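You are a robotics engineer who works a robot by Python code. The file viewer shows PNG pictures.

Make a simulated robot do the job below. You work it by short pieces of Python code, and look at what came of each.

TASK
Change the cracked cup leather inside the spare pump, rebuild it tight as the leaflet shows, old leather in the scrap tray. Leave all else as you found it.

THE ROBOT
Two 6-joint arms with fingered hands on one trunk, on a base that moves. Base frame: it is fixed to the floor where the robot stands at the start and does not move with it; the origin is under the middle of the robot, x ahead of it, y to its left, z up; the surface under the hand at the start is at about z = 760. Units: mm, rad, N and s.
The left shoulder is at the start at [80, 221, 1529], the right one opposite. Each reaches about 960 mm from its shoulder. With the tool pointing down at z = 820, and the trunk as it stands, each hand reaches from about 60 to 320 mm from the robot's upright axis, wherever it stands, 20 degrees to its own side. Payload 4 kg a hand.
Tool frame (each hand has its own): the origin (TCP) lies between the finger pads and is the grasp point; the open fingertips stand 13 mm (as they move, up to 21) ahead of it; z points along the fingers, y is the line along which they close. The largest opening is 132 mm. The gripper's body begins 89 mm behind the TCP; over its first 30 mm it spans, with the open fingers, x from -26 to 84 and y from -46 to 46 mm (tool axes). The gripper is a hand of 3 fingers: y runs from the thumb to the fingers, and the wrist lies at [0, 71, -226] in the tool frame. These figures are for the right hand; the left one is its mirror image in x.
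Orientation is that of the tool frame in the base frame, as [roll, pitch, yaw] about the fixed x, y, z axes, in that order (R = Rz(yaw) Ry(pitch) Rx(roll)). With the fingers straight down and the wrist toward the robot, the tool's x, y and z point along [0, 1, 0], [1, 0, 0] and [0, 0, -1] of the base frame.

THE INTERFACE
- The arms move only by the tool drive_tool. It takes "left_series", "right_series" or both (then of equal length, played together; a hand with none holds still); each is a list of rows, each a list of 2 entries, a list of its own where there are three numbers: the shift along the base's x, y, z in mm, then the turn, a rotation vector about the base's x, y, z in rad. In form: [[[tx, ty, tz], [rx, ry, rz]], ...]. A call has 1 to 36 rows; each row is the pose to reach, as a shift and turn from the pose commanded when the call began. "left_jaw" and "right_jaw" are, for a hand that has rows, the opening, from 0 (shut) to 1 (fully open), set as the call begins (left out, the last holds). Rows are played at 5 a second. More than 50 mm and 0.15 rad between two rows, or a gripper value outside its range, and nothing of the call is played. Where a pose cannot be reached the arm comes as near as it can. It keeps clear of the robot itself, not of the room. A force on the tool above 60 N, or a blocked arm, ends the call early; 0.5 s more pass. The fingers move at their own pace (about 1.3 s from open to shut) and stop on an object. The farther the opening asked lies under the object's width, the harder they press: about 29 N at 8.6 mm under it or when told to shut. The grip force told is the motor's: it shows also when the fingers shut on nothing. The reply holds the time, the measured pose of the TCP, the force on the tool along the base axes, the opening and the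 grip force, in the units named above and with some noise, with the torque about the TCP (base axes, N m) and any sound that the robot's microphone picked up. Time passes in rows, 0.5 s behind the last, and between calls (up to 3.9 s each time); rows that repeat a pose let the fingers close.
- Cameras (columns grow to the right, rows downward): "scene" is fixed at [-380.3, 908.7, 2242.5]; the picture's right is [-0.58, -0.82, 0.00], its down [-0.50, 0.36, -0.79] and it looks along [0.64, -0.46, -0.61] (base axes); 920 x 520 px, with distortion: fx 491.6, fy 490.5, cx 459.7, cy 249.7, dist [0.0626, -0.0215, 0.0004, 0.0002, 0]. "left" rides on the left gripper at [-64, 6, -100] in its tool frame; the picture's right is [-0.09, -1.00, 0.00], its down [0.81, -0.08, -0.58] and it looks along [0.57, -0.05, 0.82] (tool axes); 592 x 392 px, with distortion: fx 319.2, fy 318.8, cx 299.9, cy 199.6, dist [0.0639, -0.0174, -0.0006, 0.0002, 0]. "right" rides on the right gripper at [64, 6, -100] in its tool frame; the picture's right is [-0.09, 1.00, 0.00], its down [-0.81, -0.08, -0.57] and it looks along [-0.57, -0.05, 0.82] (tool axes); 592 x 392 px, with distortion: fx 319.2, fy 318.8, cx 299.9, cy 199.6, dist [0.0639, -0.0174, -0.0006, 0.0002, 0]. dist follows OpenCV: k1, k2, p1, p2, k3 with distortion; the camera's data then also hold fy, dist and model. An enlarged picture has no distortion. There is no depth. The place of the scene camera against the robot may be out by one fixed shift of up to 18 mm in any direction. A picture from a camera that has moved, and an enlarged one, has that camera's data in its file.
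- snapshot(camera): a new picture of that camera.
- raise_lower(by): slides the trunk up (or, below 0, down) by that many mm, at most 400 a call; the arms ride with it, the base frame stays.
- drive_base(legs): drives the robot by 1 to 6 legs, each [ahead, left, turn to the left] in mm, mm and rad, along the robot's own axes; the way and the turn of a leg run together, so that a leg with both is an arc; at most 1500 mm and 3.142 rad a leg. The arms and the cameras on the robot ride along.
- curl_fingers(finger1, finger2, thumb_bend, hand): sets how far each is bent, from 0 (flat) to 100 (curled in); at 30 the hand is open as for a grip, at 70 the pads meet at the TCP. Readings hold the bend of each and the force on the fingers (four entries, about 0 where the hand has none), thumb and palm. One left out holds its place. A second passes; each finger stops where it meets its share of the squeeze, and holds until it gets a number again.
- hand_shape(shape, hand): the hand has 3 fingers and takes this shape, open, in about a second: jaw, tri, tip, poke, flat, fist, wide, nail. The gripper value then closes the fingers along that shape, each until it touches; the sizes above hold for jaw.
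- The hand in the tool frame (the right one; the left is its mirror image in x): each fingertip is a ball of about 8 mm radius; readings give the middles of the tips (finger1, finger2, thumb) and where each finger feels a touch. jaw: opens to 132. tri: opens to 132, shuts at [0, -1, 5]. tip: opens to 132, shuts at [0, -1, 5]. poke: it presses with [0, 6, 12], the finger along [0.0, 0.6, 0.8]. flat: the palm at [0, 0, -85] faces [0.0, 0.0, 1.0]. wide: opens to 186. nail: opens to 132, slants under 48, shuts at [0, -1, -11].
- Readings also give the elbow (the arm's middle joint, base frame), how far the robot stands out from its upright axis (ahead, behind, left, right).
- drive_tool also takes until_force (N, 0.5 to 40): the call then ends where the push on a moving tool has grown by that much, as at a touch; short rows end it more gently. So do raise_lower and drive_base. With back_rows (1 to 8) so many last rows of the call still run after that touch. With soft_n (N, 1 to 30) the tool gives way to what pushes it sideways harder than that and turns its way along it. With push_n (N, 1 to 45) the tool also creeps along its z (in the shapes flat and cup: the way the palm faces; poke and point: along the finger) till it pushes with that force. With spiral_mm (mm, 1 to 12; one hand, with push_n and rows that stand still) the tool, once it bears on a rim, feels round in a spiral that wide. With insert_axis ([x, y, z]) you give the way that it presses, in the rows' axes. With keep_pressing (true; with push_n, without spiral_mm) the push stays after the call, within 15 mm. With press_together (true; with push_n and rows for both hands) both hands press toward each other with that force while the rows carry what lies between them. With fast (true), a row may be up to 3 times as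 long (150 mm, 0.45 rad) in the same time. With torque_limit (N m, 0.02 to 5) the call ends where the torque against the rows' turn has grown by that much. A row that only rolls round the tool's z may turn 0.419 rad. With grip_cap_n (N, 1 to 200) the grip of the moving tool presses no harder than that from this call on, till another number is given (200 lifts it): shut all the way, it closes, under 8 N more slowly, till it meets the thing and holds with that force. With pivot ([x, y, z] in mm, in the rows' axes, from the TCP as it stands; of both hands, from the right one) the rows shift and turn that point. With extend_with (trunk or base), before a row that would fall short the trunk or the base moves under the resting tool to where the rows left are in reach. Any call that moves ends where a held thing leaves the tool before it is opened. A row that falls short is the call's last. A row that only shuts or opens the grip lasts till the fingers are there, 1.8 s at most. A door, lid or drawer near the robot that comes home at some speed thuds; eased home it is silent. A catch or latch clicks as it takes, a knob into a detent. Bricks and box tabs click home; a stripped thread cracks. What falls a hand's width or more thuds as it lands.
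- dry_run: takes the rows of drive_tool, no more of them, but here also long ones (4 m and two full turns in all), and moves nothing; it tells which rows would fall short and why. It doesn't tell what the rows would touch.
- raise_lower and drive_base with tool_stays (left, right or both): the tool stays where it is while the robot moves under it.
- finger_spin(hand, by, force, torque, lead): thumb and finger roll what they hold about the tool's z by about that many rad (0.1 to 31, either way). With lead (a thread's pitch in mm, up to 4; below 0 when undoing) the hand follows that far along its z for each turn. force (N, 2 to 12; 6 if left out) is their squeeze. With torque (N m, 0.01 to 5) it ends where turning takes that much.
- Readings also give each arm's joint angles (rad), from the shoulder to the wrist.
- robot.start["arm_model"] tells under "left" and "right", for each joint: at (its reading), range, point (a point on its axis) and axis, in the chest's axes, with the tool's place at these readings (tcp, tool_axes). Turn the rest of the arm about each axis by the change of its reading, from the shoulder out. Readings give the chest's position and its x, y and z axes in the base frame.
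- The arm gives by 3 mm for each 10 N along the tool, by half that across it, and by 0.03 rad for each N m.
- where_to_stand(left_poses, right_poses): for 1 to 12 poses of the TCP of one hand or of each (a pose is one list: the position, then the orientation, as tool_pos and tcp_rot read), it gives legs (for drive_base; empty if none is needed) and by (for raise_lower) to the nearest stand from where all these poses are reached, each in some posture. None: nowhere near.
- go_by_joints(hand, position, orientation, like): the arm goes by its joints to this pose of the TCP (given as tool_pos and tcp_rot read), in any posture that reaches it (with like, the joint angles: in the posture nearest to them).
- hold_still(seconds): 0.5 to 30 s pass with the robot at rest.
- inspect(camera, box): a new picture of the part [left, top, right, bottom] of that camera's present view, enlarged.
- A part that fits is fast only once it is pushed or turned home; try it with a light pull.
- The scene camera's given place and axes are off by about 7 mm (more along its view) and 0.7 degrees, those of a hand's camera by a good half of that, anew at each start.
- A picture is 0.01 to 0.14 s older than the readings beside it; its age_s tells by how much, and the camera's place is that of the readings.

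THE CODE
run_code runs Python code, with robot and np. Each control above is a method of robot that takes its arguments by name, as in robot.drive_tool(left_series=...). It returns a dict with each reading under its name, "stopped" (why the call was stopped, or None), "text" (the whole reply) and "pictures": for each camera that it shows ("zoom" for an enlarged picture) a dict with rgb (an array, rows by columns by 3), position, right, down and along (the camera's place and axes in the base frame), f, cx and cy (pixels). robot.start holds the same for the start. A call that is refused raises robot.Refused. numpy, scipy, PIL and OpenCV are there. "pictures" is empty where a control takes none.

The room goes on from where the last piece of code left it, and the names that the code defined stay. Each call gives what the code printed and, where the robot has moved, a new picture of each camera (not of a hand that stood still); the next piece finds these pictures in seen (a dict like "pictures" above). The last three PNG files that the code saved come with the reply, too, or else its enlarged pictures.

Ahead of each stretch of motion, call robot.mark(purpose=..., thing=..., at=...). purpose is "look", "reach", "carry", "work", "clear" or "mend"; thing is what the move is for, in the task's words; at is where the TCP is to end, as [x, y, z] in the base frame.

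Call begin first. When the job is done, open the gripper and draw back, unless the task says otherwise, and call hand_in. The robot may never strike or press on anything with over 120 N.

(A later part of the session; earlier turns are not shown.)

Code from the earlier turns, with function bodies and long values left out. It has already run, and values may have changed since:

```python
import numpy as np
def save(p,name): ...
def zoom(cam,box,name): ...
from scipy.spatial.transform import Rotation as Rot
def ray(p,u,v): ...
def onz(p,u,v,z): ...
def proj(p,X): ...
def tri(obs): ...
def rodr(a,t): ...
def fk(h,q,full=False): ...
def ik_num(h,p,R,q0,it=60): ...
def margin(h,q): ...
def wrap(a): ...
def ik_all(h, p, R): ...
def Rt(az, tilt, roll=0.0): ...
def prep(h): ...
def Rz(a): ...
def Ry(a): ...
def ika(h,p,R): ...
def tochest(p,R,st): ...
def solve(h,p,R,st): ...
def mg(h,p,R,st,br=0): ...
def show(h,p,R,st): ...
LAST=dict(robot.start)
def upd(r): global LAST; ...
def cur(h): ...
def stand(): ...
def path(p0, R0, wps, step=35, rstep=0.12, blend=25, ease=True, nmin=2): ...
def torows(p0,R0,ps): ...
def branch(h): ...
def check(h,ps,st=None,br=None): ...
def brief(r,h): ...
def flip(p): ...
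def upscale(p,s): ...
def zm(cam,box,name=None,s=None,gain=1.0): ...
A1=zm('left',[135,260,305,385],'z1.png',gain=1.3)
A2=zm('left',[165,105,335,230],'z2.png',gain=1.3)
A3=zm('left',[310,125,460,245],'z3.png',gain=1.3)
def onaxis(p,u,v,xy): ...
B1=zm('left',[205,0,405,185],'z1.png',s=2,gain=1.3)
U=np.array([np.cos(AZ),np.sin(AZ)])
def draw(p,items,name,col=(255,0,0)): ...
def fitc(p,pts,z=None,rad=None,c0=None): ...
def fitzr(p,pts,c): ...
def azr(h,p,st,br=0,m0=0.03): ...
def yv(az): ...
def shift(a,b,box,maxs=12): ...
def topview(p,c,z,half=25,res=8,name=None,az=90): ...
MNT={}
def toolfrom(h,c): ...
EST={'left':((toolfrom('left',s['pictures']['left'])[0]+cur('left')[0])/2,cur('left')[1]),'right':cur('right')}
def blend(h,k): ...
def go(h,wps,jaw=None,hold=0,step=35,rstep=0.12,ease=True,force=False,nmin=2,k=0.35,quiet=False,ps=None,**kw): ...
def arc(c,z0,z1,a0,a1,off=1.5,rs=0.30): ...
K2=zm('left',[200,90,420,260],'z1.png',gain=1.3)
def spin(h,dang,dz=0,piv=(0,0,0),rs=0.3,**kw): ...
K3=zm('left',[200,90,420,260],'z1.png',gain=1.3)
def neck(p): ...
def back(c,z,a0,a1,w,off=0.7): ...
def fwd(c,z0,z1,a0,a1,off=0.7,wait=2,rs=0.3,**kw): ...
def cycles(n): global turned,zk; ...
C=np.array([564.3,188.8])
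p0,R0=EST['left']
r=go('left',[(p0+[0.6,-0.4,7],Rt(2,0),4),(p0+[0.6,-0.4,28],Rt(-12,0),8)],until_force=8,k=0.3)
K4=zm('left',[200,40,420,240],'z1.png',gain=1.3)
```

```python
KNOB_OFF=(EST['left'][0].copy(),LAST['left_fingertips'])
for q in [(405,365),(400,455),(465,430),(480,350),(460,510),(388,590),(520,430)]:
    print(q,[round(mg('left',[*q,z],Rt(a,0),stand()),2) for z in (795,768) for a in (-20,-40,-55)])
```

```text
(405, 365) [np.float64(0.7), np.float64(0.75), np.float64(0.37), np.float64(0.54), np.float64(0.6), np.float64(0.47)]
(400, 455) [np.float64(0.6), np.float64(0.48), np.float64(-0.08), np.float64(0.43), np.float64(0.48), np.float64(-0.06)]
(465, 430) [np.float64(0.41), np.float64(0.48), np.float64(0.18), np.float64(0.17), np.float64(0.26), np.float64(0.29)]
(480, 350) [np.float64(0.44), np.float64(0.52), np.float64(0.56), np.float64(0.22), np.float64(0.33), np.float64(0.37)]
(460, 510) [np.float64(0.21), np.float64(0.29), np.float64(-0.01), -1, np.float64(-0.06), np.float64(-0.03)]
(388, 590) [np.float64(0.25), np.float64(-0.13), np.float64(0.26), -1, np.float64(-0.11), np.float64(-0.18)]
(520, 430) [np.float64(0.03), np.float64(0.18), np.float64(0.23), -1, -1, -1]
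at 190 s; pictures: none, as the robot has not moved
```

```python
robot.mark(purpose='carry',thing='pump knob',at=[390,495,793])
r=go('left',[([520,290,1095],Rt(-18,0)),([430,430,980],Rt(-20,0)),([390,495,850],Rt(-20,0)),([390,495,806],Rt(-20,0),22)],step=42)
r=go('left',[([390,495,785],None,2.5)],until_force=2.5,ease=False)
```

```text
rows 15 margin 0.17 err [-0.2 -2.2 -0.6] [-0.  4. -3.]
t 194.2 stop None | pos [389.8 492.8 805.4] x [ 0.94 -0.34 -0.  ] z [-0. -0. -1.] F [0.3, 0.2, -0.4] T [0.01, 0.02, 0.01] w 34.7 gf 28.9 ff [14.9, 15.2, 0.0, 0.0, 28.7, 0.1]
   > left joints allow a turn about the tool's z of: [0.349, -1.92]
rows 9 margin 0.49 err [-0.2  0.   6.5] [-0.  5. -2.]
t 196.4 stop stopped in row 9 (left hand): the force on the tool changed by as much as was asked; the commanded pose now lies on the row's line, as far along as the tool got | pos [389.8 495.  791.5] x [ 0.94 -0.34 -0.01] z [-0.01 -0.   -1.  ] F [0.1, -1.0, 1.9] T [0.0, 0.03, -0.04] w 35.1 gf 28.7 ff [16.2, 15.9, 0.1, 0.0, 29.9, 0.0]
   > left joints allow a turn about the tool's z of: [0.349, -1.396]
   > stopped in row 9 (left hand): the force on the tool changed by as much as was asked; the commanded pose now lies on the row's line, as far along as the tool got
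at 196 s; pictures: scene, left
```

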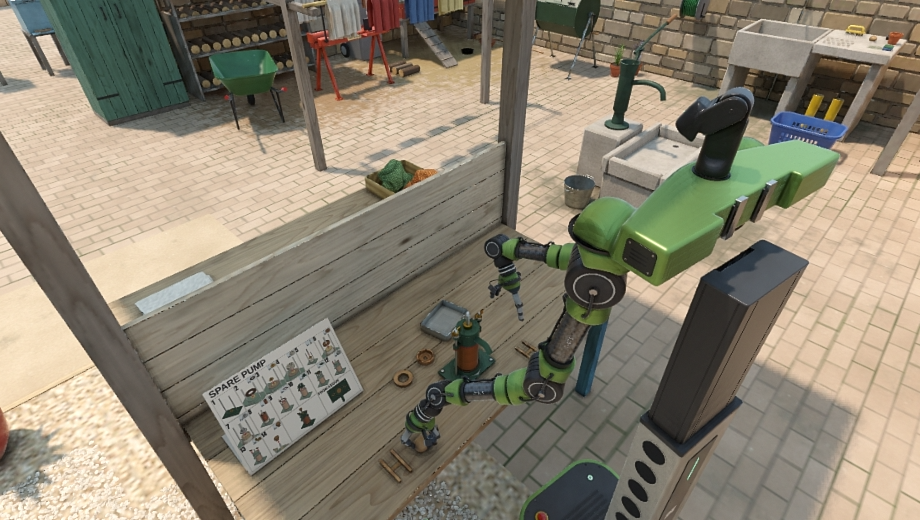

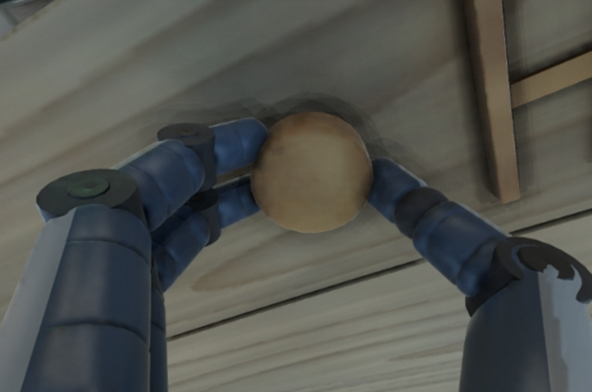

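```python
KNOB_AT=EST['left']
TL=C+58*U; TR=C-58*U
def e2(a): a=np.radians(a); return np.array([np.cos(a),np.sin(a)])
robot.mark(purpose='clear',thing='pump knob',at=[390,495,850])
p0,R0=EST['left']
r=go('left',None,ps=[(p0,R0)]*2+path(p0,R0,[(p0+[0,0,45],R0)],step=20),jaw=60/132,quiet=True)
KN=zm('left',[220,0,400,160],'z1.png')
robot.mark(purpose='reach',thing='left wing nut',at=[527,218,1005])
TH=np.array([0,-58.5,3.5])
def pinpose(c,ang,rad,zb,az): R=Rt(az,0); return (np.r_[c+rad*e2(ang),zb]-R@TH,R)
pp,RR=pinpose(TL,52,21,1040,-40)
r=go('left',[([440,400,980],Rt(-28,0)),([490,290,1060],Rt(-38,0)),(pp,RR,25)],jaw=98/132,step=42)
print(r['left_fingertips'])
N1=zm('left',[330,30,520,200],'z2.png',gain=1.3)
```

```text
rows 13 margin 0.56 err [ 0.84  1.59 -0.5 ] [ 4. -4.  4.]
t 201.9 stop None | pos [ 529.6  219.1 1043. ] x [ 0.77 -0.64  0.  ] z [ 0.  0. -1.] F [0.4, 0.6, -0.3] T [0.02, -0.01, 0.01] w 98.6 gf 0.0 ff [0.0, 0.0, 0.1, 0.1, 0.0, 0.0]
   > left joints allow a turn about the tool's z of: [0.698, -0.873]
[[-11.5, 56.8, 5.7], [11.9, 56.7, 5.5], [-0.7, -57.9, 4.0]]
at 202 s; pictures: scene, left, z1.png, z2.png
```

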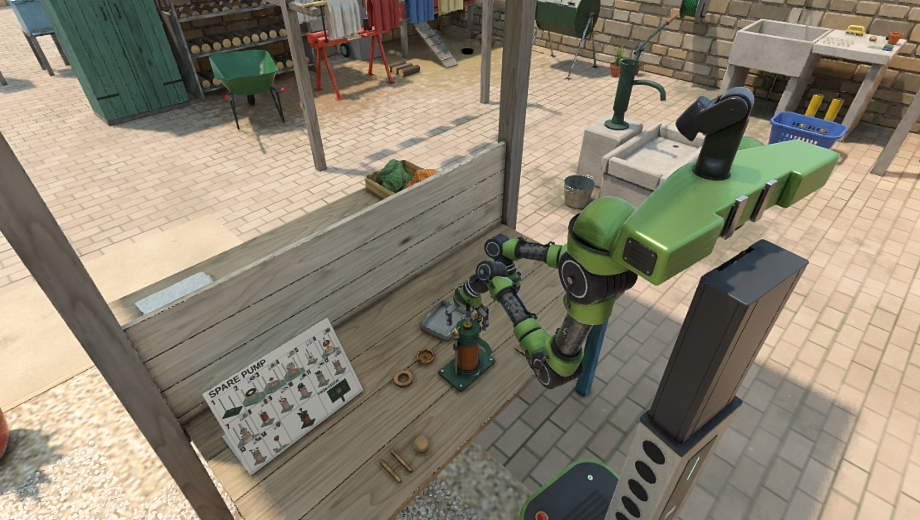

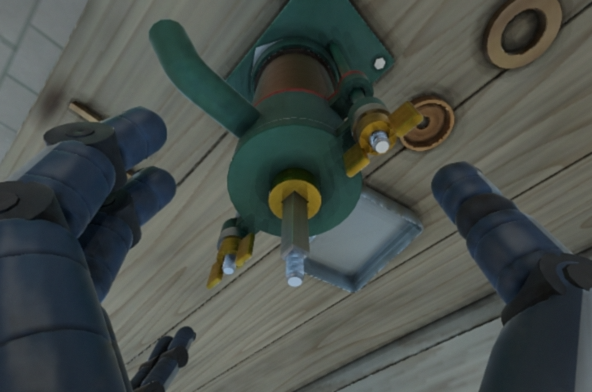

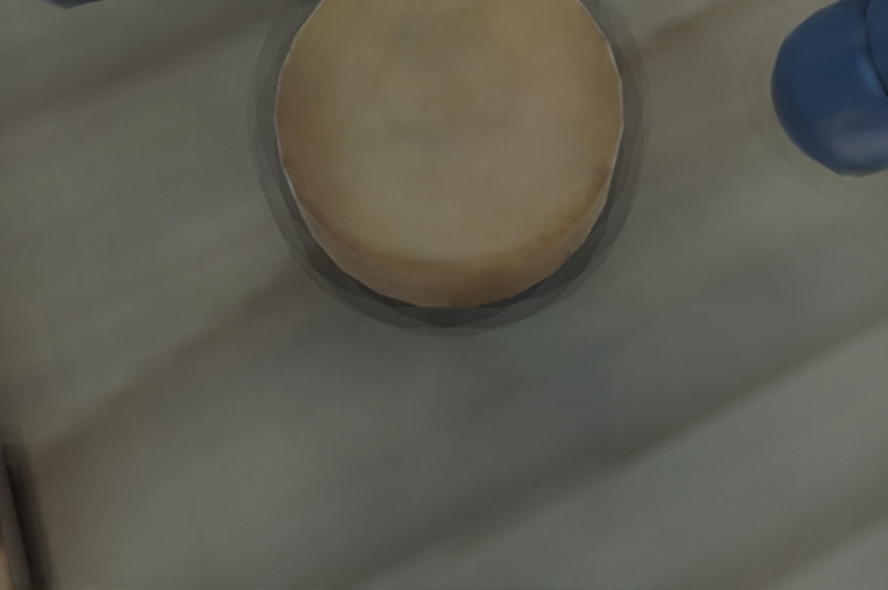

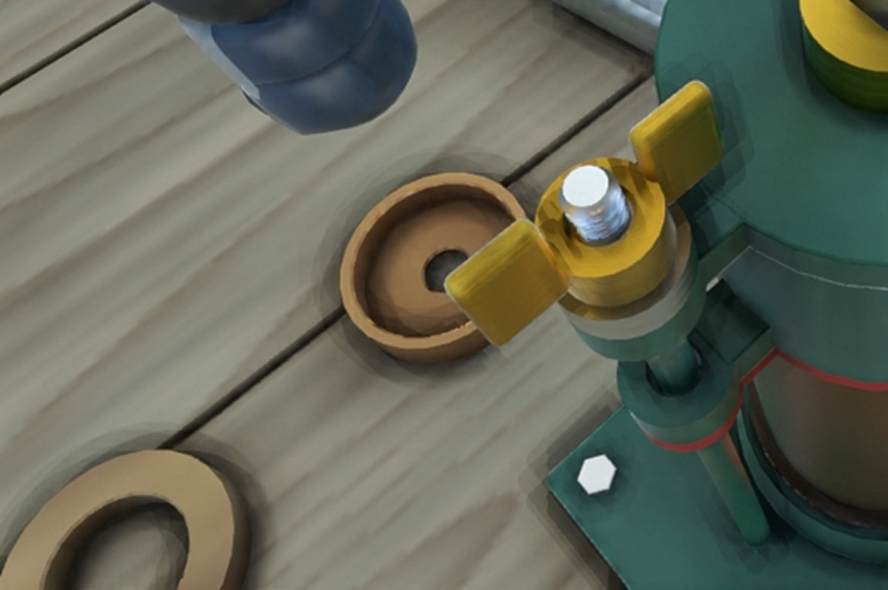

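```python
N2=zm('left',[195,160,345,300],'z1.png',gain=1.3)
S9=zm('scene',[440,285,490,340],'z2.png',gain=1.2)
print('gland K2',fitc(K2,[(372,515),(557,512),(420,582),(520,575),(385,478),(548,470)],z=992),'K3',fitc(K3,[(374,520),(558,520),(420,588),(515,588),(385,480),(548,475)],z=992),'K4',fitc(K4,[(389,445),(529,445),(459,513),(410,398),(505,392)],z=992))
for p in (K2,K3,K4): print(proj(p,[563.5,192,992]))
```

```text
gland K2 (array([564.57, 192.48,  14.7 ]), np.float64(0.69)) K3 (array([562.56, 190.33,  14.8 ]), np.float64(0.41)) K4 (array([561.99, 191.26,  15.01]), np.float64(0.36))
[[473.22 502.61]]
[[457.83 502.46]]
[[455.43 434.92]]
at 202 s; pictures: z1.png, z2.png
```

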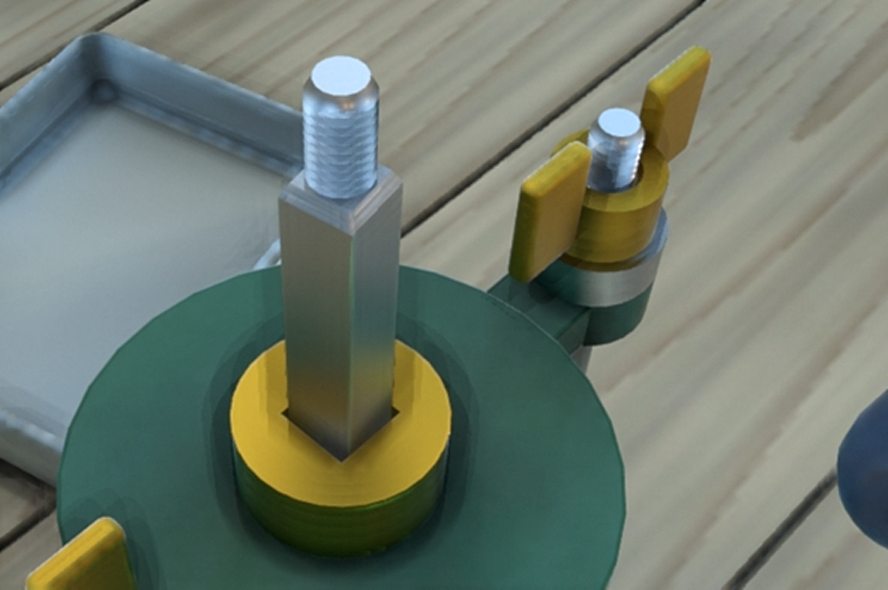

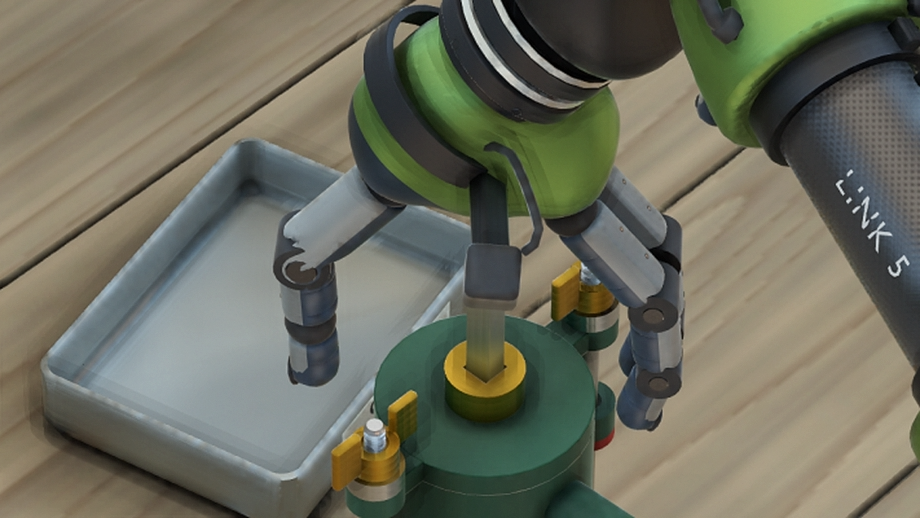

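```python
from scipy.optimize import least_squares
def cen(p,pts,z): x,_=fitc(p,pts,z=z); return tuple(proj(p,[x[0],x[1],z])[0])
OBS=[('A',A1,'tl',314,255),('A',A1,'gl',515,193),('A',A2,'b1',169,241),('A',A2,'b3',769,97),('A',A3,'le',597,126),
('B',B1,'tl',312,692),('B',B1,'tr',852,140),('B',B1,'gl',613,424),('B',B1,'b3',919,539),('B',B1,'le',107,476),
('K2',K2,'gl',*cen(K2,[(372,515),(557,512),(420,582),(520,575),(385,478),(548,470)],992)),
('K3',K3,'gl',*cen(K3,[(374,520),(558,520),(420,588),(515,588),(385,480),(548,475)],992)),('K3',K3,'tl',86,482),
('K4',K4,'gl',*cen(K4,[(389,445),(529,445),(459,513),(410,398),(505,392)],992)),('K4',K4,'tl',172,505),('K4',K4,'le',219,335),
('N',N1,'tl',585,186),('N',N1,'b1',597,473),('N',N1,'le',437,257),('N',N2,'tr',619,123),('N',N2,'gl',*cen(N2,[(231,415),(451,418),(341,506),(283,342),(398,342)],992))]
def camR(p):
    R=np.stack([p['right'],p['down'],p['along']],1).astype(float)
    if R[2,1]<0 and p.get('flipped',True): R=R*np.array([-1,-1,1])
    return R
def corr(p,h,dm,dv=np.zeros(6)):
    # picture with the camera's mounting error dm (tool frame) and pose noise dv applied
    Rc=np.stack([p['right'],p['down'],p['along']],1).astype(float)
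    Rr=Rc*np.array([-1,-1,1]) if p.get('isflip',Rc[2,1]<0) else Rc
    T=Rr@MNT[h][1].T
    Q=Rot.from_rotvec(T@dm[3:]+dv[3:]).as_matrix(); q=dict(p)
    q['position']=np.array(p['position'])+T@dm[:3]+dv[:3]; q['right'],q['down'],q['along']=(Q@Rc).T; return q
def ba(OBS,pts0,extra,h='left'):
    views=sorted({o[0] for o in OBS}); names=list(pts0)
    def unpack(x): return x[:6],{v:x[6+6*i:12+6*i] for i,v in enumerate(views)},{n:x[6+6*len(views)+3*i:9+6*len(views)+3*i] for i,n in enumerate(names)}
    def res(x):
        dm,dv,P=unpack(x); r=list(dm[:3]/3)+list(dm[3:]/0.005)
        for v in views: r+=list(dv[v][:3]/0.6)+list(dv[v][3:]/0.002)
        for v,p,n,u,w in OBS: r+=list((proj(corr(p,h,dm,dv[v]),P[n])[0]-[u,w])/1.5)
        return np.r_[r,extra(P)]
    x0=np.r_[np.zeros(6+6*len(views)),np.concatenate([pts0[n] for n in names])]
    s=least_squares(res,x0,x_scale='jac'); dm,dv,P=unpack(s.x); sd=np.sqrt(np.diag(np.linalg.inv(s.jac.T@s.jac)))
    print('cost',round(s.cost,1),'n',len(s.fun)-len(s.x),'mount',dm[:3],dm[3:]*1000,'sd',sd[:3],sd[3:6]*1000)
    for v in views: print('  ',v,dv[v][:3],dv[v][3:]*1000)
    for n in names: print('  ',n,P[n])
    return dm,dv,P
pts0=dict(tl=[553,250,1007],tr=[575,135,1007],gl=[564,192,992],b1=[597,283,772],b3=[532,103,772],le=[689,297,774])
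ex=lambda P:np.r_[((P['tl']+P['tr'])[:2]/2-P['gl'][:2])/0.3,(P['tl'][2]-P['tr'][2])/0.2,(P['b1'][2]-P['b3'][2])/0.2,((P['b1']+P['b3'])[:2]/2-P['gl'][:2])/0.4,(P['gl'][:2]-[564.3,188.7])/0.8]
DM={}; DM['left'],dv,PT=ba(OBS,pts0,ex); print(np.linalg.norm(PT['tl']-PT['tr']),np.linalg.norm(PT['b1']-PT['b3']))
```

```text
cost 19.3 n 32 mount [ 2.27  1.78 -0.12] [3.46 0.71 4.53] sd [0.77 0.73 3.  ] [1.94 2.26 3.27]
   A [-0.2  -0.02  0.04] [-0.85  0.53 -0.62]
   B [-0.01 -0.34  0.2 ] [-1.08 -1.14 -0.59]
   K2 [0.46 0.14 0.01] [ 0.27 -0.91  0.35]
   K3 [-0.49  0.38 -0.07] [0.8  1.06 0.18]
   K4 [ 0.13 -0.05 -0.21] [0.09 0.19 0.58]
   N [-0.06 -0.64  0.02] [ 0.06  0.42 -0.63]
   tl [ 554.58  247.05 1005.73]
   tr [ 575.74  131.81 1005.75]
   gl [564.59 189.65 991.2 ]
   b1 [595.96 279.58 771.48]
   b3 [533.31  99.48 771.47]
   le [692.55 293.41 770.87]
117.16412184784912 190.6874174727618
at 202 s; pictures: none, as the robot has not moved
```

```python
ex2=lambda P:np.r_[ex(P),(np.linalg.norm(P['tl']-P['tr'])-116)/0.7]
DM['left'],dv,PT=ba(OBS,pts0,ex2)
_zm=zm
def zm(cam,box,name=None,s=None,gain=1.3):
    p=robot.inspect(camera=cam,box=[int(round(b)) for b in box])['pictures']['zoom']
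    if cam!='scene':
        p=dict(p); p['isflip']=False
        if cam in DM: p=corr(p,cam,DM[cam])
        if np.array(p['down'])[2]>0: p=flip(p); p['isflip']=True
        p=upscale(p,s or 1.5)
    p['rgb']=np.clip(p['rgb']*float(gain),0,255).astype(np.uint8)
    if name: save(p,name)
    return p
C=np.array([564.7,189.4]); TL=C+58*U; TR=C-58*U; print(TL,TR)
TH=np.array([0,-58.0,3.7])
r=go('left',[pinpose(TL,55,20.5,1001,-40)],step=14,quiet=True)
robot.mark(purpose='work',thing='left wing nut',at=[517,202,1005])
r=go('left',None,ps=[pinpose(TL,a,20.5,1001,-40) for a in np.arange(62,131,7)],until_force=12,k=0.1)
print(r['left_fingertips'],r['left_touch'] if 'left_touch' in r else '')
N3=zm('left',[350,90,540,260],'z1.png')
S9=zm('scene',[445,298,495,345],'z2.png',gain=1.2)
```

```text
cost 20.1 n 33 mount [ 2.56  1.75 -0.08] [3.62 0.78 4.69] sd [0.73 0.73 3.  ] [1.94 2.26 3.27]
   A [-0.12 -0.18  0.2 ] [-1.36  0.14 -0.74]
   B [-0.05 -0.28  0.06] [-0.95 -0.97 -0.64]
   K2 [ 0.44  0.21 -0.01] [ 0.41 -0.87  0.35]
   K3 [-0.53  0.4  -0.09] [0.83 1.14 0.2 ]
   K4 [ 0.07 -0.03 -0.24] [0.15 0.31 0.61]
   N [ 0.02 -0.68  0.07] [ 0.16  0.39 -0.55]
   tl [ 554.64  246.88 1006.3 ]
   tr [ 575.67  132.15 1006.34]
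   gl [564.59 189.71 991.86]
   b1 [595.91 279.36 772.86]
   b3 [533.39  99.85 772.86]
   le [692.16 293.13 772.3 ]
[553.83 246.37] [575.57 132.43]
rows 10 margin 0.64 err [-0.29  0.27  0.6 ] [-3.  1. -8.]
t 205.6 stop None | pos [ 504.5  219.  1005.3] x [ 0.76 -0.65  0.  ] z [-0. -0. -1.] F [2.4, 1.0, 1.0] T [0.03, -0.02, -0.04] w 98.6 gf 0.0 ff [0.1, 0.1, 0.0, 0.0, 1.9, 0.0]
   > left joints allow a turn about the tool's z of: [0.698, -1.047]
[[-11.5, 56.8, 5.7], [11.9, 56.7, 5.5], [-0.7, -57.9, 4.0]] [None, None, [2.4, -51.4, 1.9]]
at 206 s; pictures: scene, left, z1.png, z2.png
```

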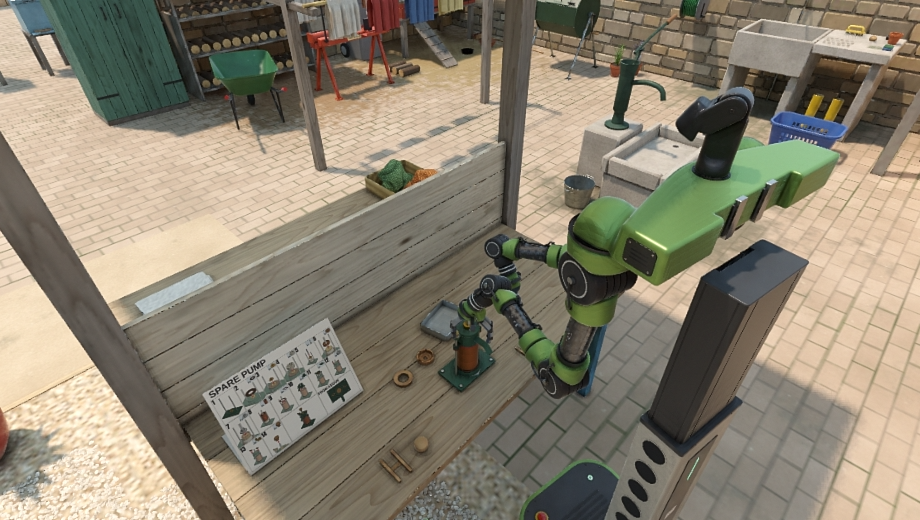

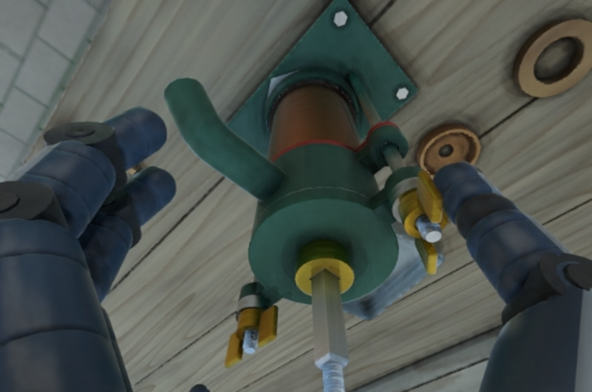

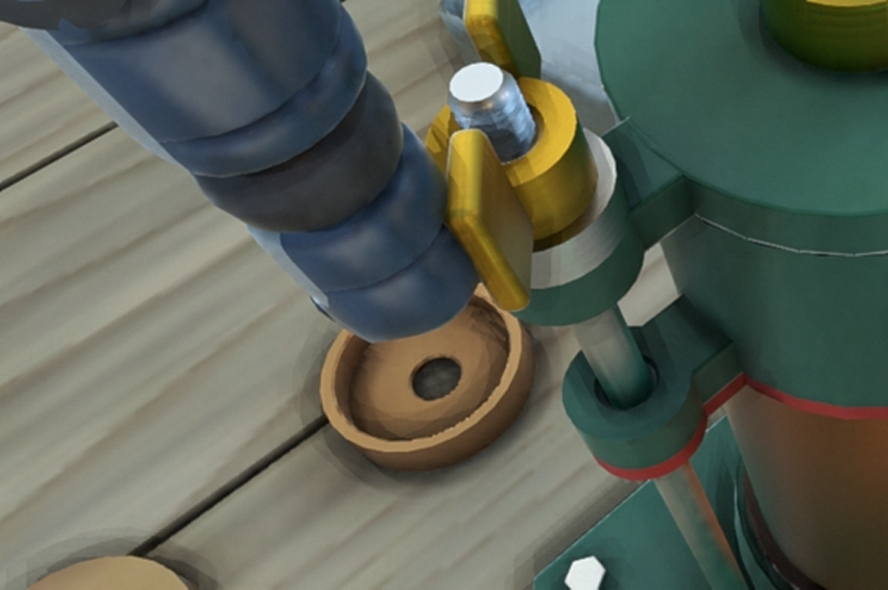

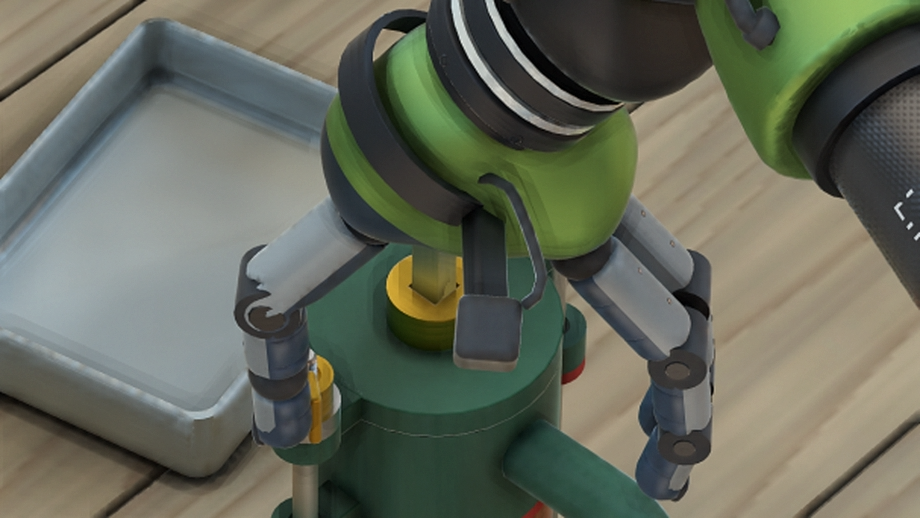

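```python
def orbit(c,a0,turns,z0,az,rad=21.0,npt=14,pitch=1.25,**kw):
    n=int(round(abs(turns)*npt)); ts=np.arange(1,n+1)/n*turns
    r=go('left',None,ps=[pinpose(c,a0+360*t,rad,z0+pitch*t,az) for t in ts],k=0.1,**kw)
    return r,a0+360*turns,z0+pitch*turns
r,ang,zb=orbit(TL,125,1,1001,-40,rad=20.7,until_force=15)
N4=zm('left',[350,90,540,260],'z1.png')
if not r['stopped']:
    r,ang,zb=orbit(TL,ang,2,zb,-40,rad=21.3)
    N5=zm('left',[350,90,540,260],'z2.png')
```

```text
rows 14 margin 0.59 err [-0.88  0.4   0.35] [-3.  1. -3.]
t 211.8 stop None | pos [ 503.8  219.3 1006.3] x [ 0.76 -0.65  0.  ] z [-0. -0. -1.] F [1.6, 1.3, -0.2] T [-0.01, -0.02, -0.02] w 97.9 gf 0.1 ff [0.1, 0.0, 0.0, 0.0, 1.8, 0.0]
   > left joints allow a turn about the tool's z of: [0.698, -1.047]
rows 28 margin 0.59 err [1.27 0.51 0.15] [-3.  1. -5.]
t 218.1 stop None | pos [ 505.6  219.9 1008.6] x [ 0.76 -0.65  0.  ] z [-0. -0. -1.] F [1.3, 0.2, -0.6] T [-0.06, 0.02, -0.01] w 99.3 gf 0.1 ff [0.0, 0.0, 0.0, 0.0, 1.8, 0.0]
   > left joints allow a turn about the tool's z of: [0.698, -1.047]
at 218 s; pictures: scene, left, z1.png, z2.png
```

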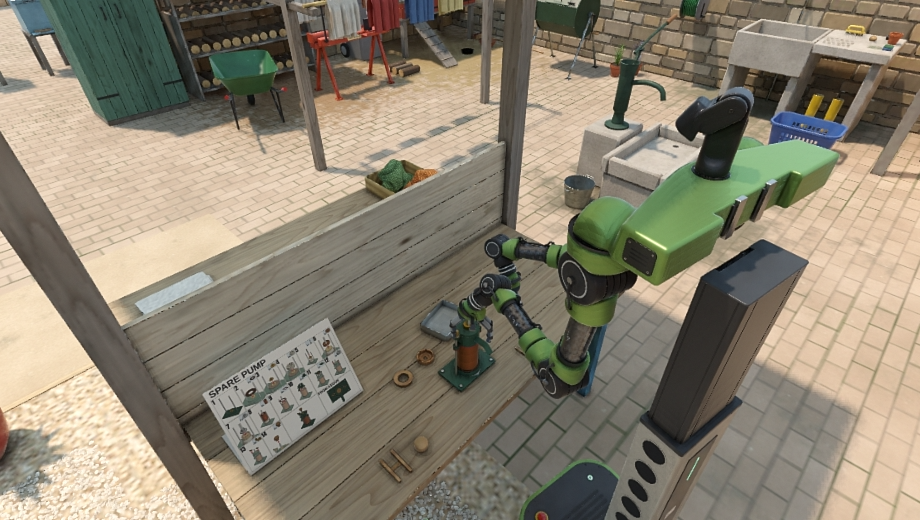

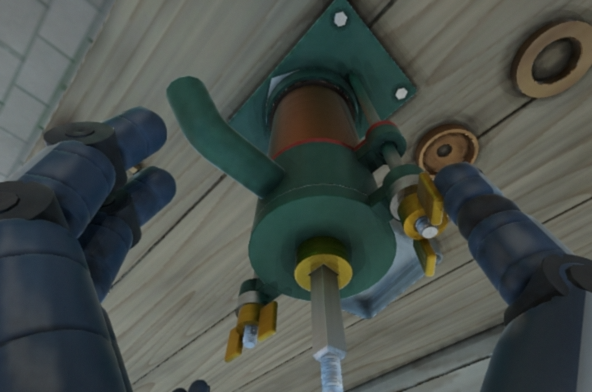

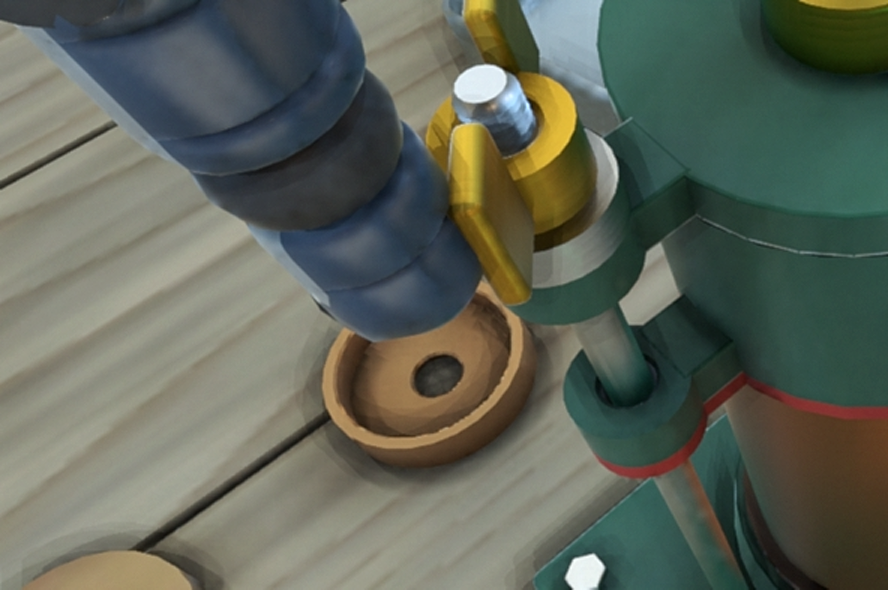

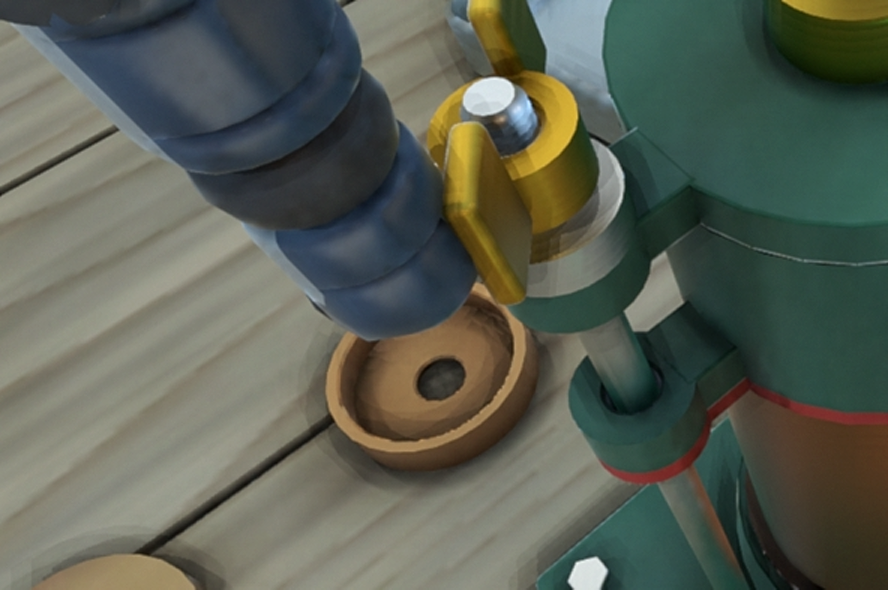

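```python
r,ang,zb=orbit(TL,ang,1,zb,-40,rad=21.3,pitch=1.0)
N6=zm('left',[350,90,540,260],'z1.png')
```

```text
rows 14 margin 0.58 err [-0.03  0.91 -0.45] [-3.  1. -3.]
t 221.7 stop None | pos [ 504.3  220.3 1009. ] x [ 0.76 -0.65  0.  ] z [-0. -0. -1.] F [0.2, 0.0, 1.3] T [-0.01, 0.0, -0.05] w 99.3 gf 0.1 ff [0.0, 0.0, 0.0, 0.1, 0.1, 0.0]
   > left joints allow a turn about the tool's z of: [0.698, -1.047]
at 222 s; pictures: scene, z1.png
```

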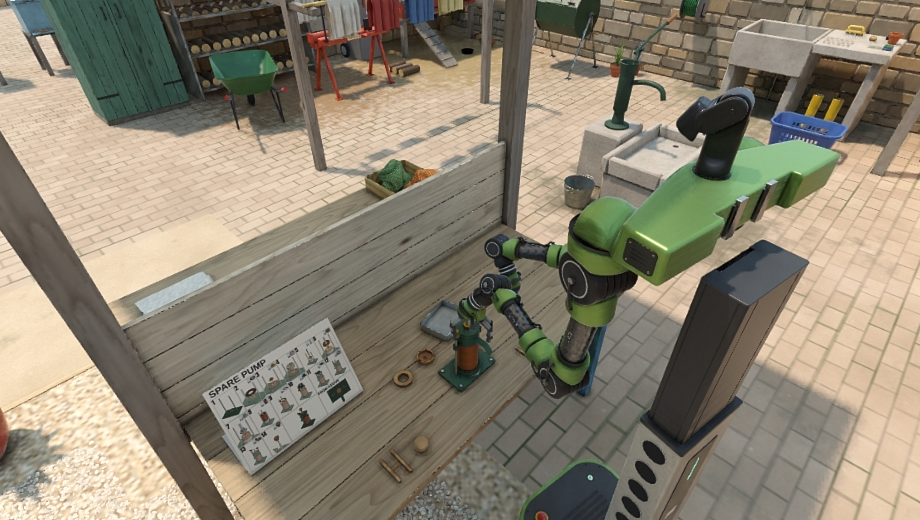

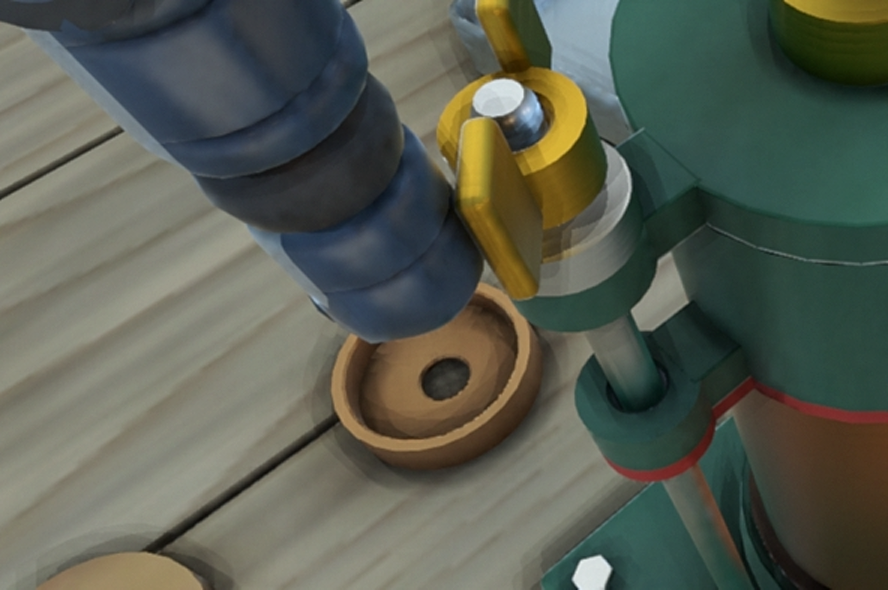

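```python
ps=[pinpose(TL,a,20.8,zb,-40) for a in np.linspace(125,265,8)[1:]]+[pinpose(TL,265,20.8,zb,-40),pinpose(TL,258,21,zb+10,-40),pinpose(TL,258,21,zb+24,-40)]
r=go('left',None,ps=ps,k=0.1,quiet=True)
robot.mark(purpose='reach',thing='left wing nut',at=[554,246,1001])
r=go('left',[(np.r_[TL,1035],Rt(-63,0))],jaw=34/132,step=22)
N7=zm('left',[220,70,390,220],'z1.png')
```

```text
rows 5 margin 0.37 err [-0.53 -0.77  0.6 ] [-3.  1.  2.]
t 225.6 stop None | pos [ 553.3  245.6 1035.6] x [ 0.46 -0.89  0.  ] z [-0. -0. -1.] F [-0.2, -1.3, -1.1] T [-0.03, 0.01, 0.0] w 34.4 gf 0.0 ff [0.0, 0.1, 0.0, 0.0, 0.0, 0.1]
   > left joints allow a turn about the tool's z of: [0.175, -1.396]
at 226 s; pictures: scene, left, z1.png
```

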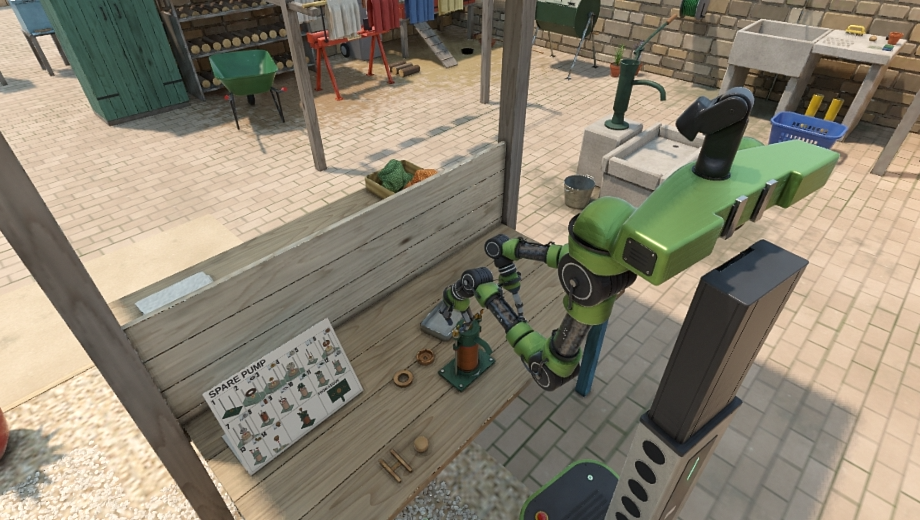

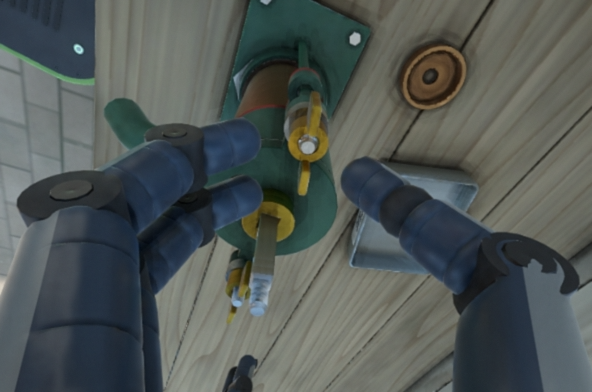

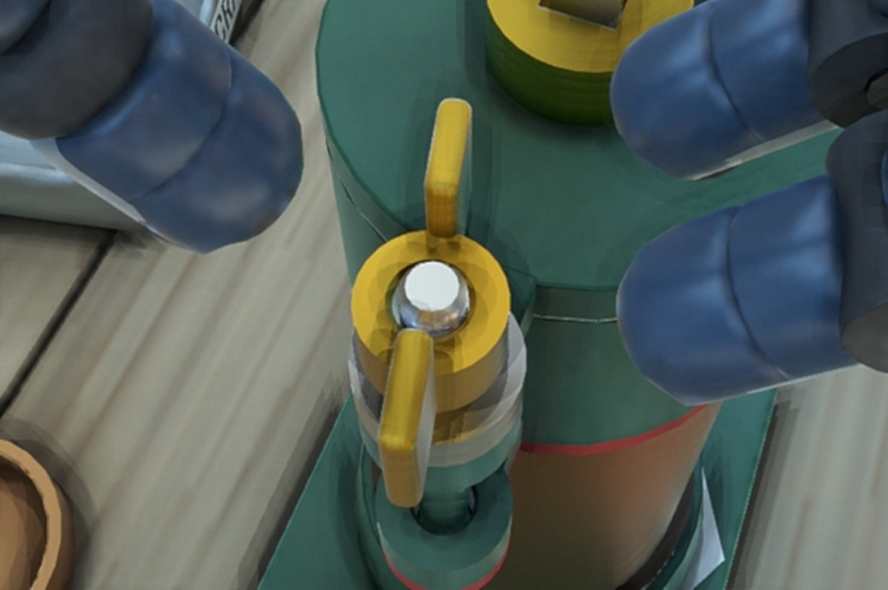

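```python
print('rod top',onz(N7,432,284,1006.5),'hub',fitzr(N7,[(351,300),(510,300),(432,231),(445,372),(375,355),(490,350)],onz(N7,432,284,1006.5)[:2]))
a,b=onz(N7,455,103,1013.5),onz(N7,398,440,1013.5); print(a,b,(a+b)/2,np.linalg.norm(a-b),np.degrees(np.arctan2(*(a-b)[1::-1])))
```

```text
rod top [ 554.2   246.37 1006.5 ] hub (array([1002.47,    8.98]), np.float64(0.35))
[ 562.5   228.39 1013.5 ] [ 545.9   264.99 1013.5 ] [ 554.2   246.69 1013.5 ] 40.183365779820434 -65.60219208855656
at 226 s; pictures: none, as the robot has not moved
```

```python
TL=np.array([554.1,246.4]); TR=2*C-TL
pg=np.r_[TL,1001.5]-2.0*yv(-65.6)
r=go('left',[(pg,Rt(-65.6,0))],step=14,quiet=True)
r=go('left',None,jaw=0,hold=6,grip_cap_n=15); print(r['left_fingertips'],r['left_touch'])
NG=zm('left',[220,110,390,260],'z1.png')
robot.mark(purpose='carry',thing='left wing nut',at=[395,400,772])
p0,R0=EST['left']; NUTL_OFF=(p0.copy(),R0.copy())
r=go('left',[(p0+[0,0,32],R0,5)],until_force=5)
NG2=zm('left',[220,110,390,260],'z2.png')
```

```text
rows 6 margin 0.35 err [-1.36  0.62  0.5 ] [-0. -1.  2.]
t 229.3 stop None | pos [ 554.2  247.8 1002.1] x [ 0.42 -0.91  0.  ] z [ 0. -0. -1.] F [0.5, 0.5, 0.2] T [-0.02, 0.0, -0.02] w 11.4 gf 10.2 ff [3.7, 4.2, 0.0, 0.0, 8.3, 0.1]
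   > left joints allow a turn about the tool's z of: [0.175, -1.571]
[[-11.4, 10.1, 3.5], [11.9, 12.4, 5.2], [0.4, -13.4, 2.7]] [[-5.2, 6.7, 4.3], [7.2, 7.6, 5.2], [0.7, -8.4, 2.4]]
rows 8 margin 0.32 err [ 1.81 -1.4  -0.88] [-0. -0.  1.]
t 231.4 stop None | pos [ 556.9  246.  1032.9] x [ 0.42 -0.91  0.  ] z [ 0. -0. -1.] F [0.3, -0.4, 0.4] T [-0.02, 0.0, 0.03] w 11.4 gf 11.3 ff [4.0, 5.5, 0.0, 0.0, 8.3, 0.0]
   > left joints allow a turn about the tool's z of: [0.175, -1.571]
at 231 s; pictures: scene, left, z1.png, z2.png
```

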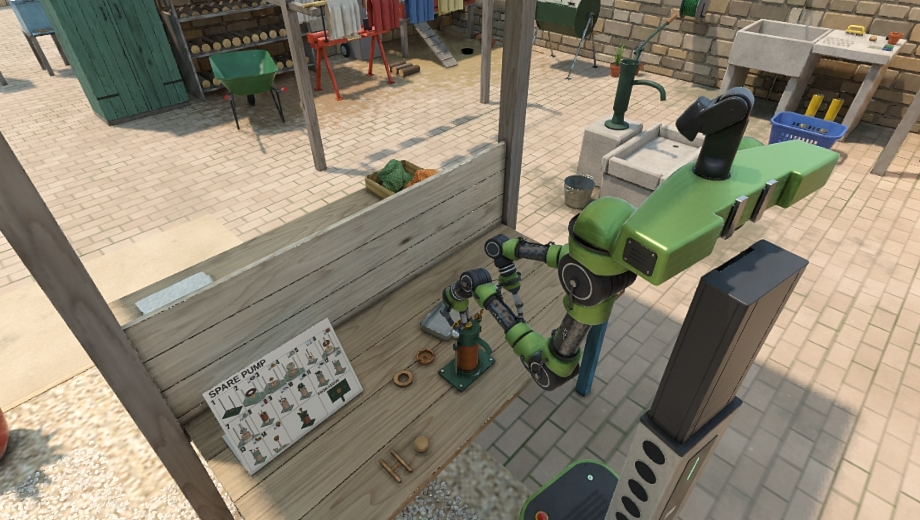

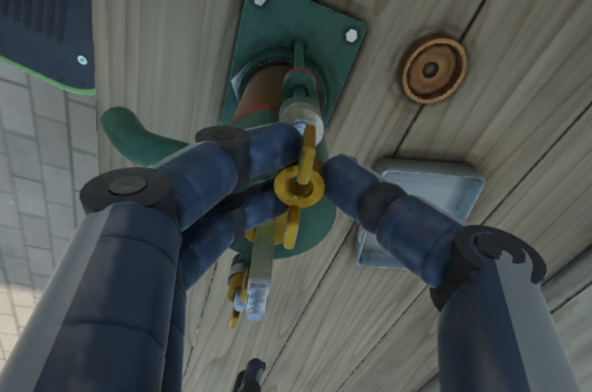

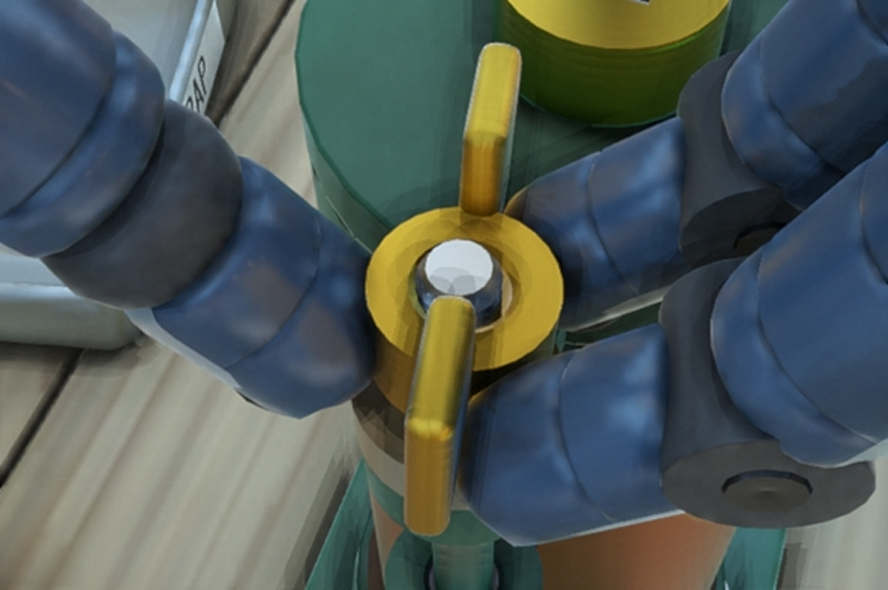

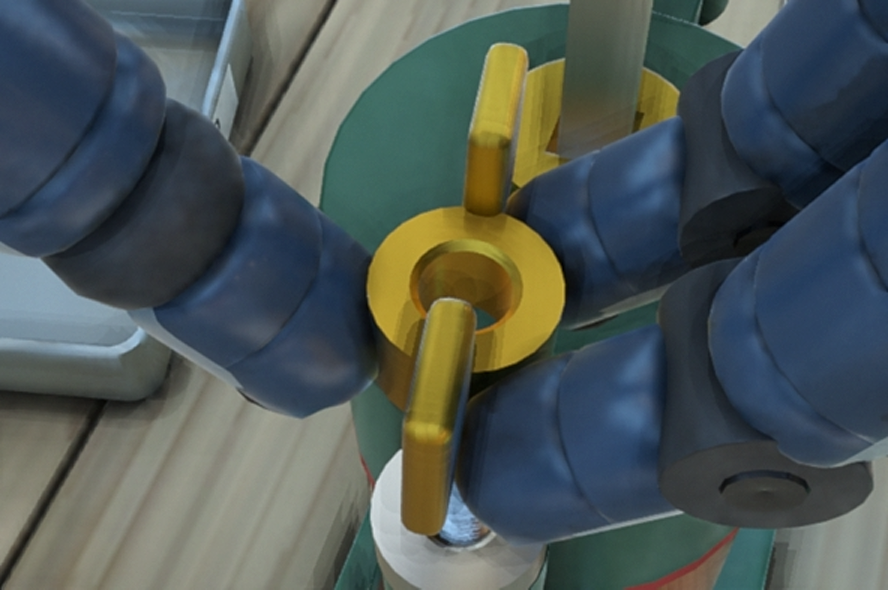

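```python
def setdown(xy,az,ztouch,via,w_open,lift=40,f=2.5,name=None):
    R=Rt(az,0)
    r=go('left',via+[([*xy,ztouch+55],R),([*xy,ztouch+9],R,22)],step=42,quiet=True)
    r=go('left',[([*xy,ztouch-6],None,2.0)],until_force=f,ease=False)
    at=EST['left']
    if name: zm('left',[220,110,390,260],name)
    return at
def release(w,lift=35,wait=2):
    p0,R0=EST['left']
    return go('left',None,ps=[(p0,R0)]*wait+path(p0,R0,[(p0+[0,0,lift],R0)],step=18),jaw=w/132,quiet=True)
NUTL_AT=setdown((395,405),-25,772,[([505,310,1020],Rt(-48,0)),([420,385,900],Rt(-30,0))],30,name='z1.png')
```

```text
rows 8 margin 0.54 err [0.1 0.7 6.7] [-1. -2. -1.]
t 236.1 stop stopped in row 6 (left hand): the force on the tool changed by as much as was asked; the commanded pose now lies on the row's line, as far along as the tool got | pos [395.1 405.7 772.7] x [ 0.91 -0.42  0.  ] z [ 0. -0. -1.] F [-1.0, -0.6, 2.1] T [-0.02, 0.02, -0.03] w 10.4 gf 14.7 ff [7.2, 10.2, 0.0, 0.0, 12.6, 0.1]
   > left joints allow a turn about the tool's z of: [0.349, -1.92]
   > stopped in row 6 (left hand): the force on the tool changed by as much as was asked; the commanded pose now lies on the row's line, as far along as the tool got
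at 236 s; pictures: scene, left, z1.png
```

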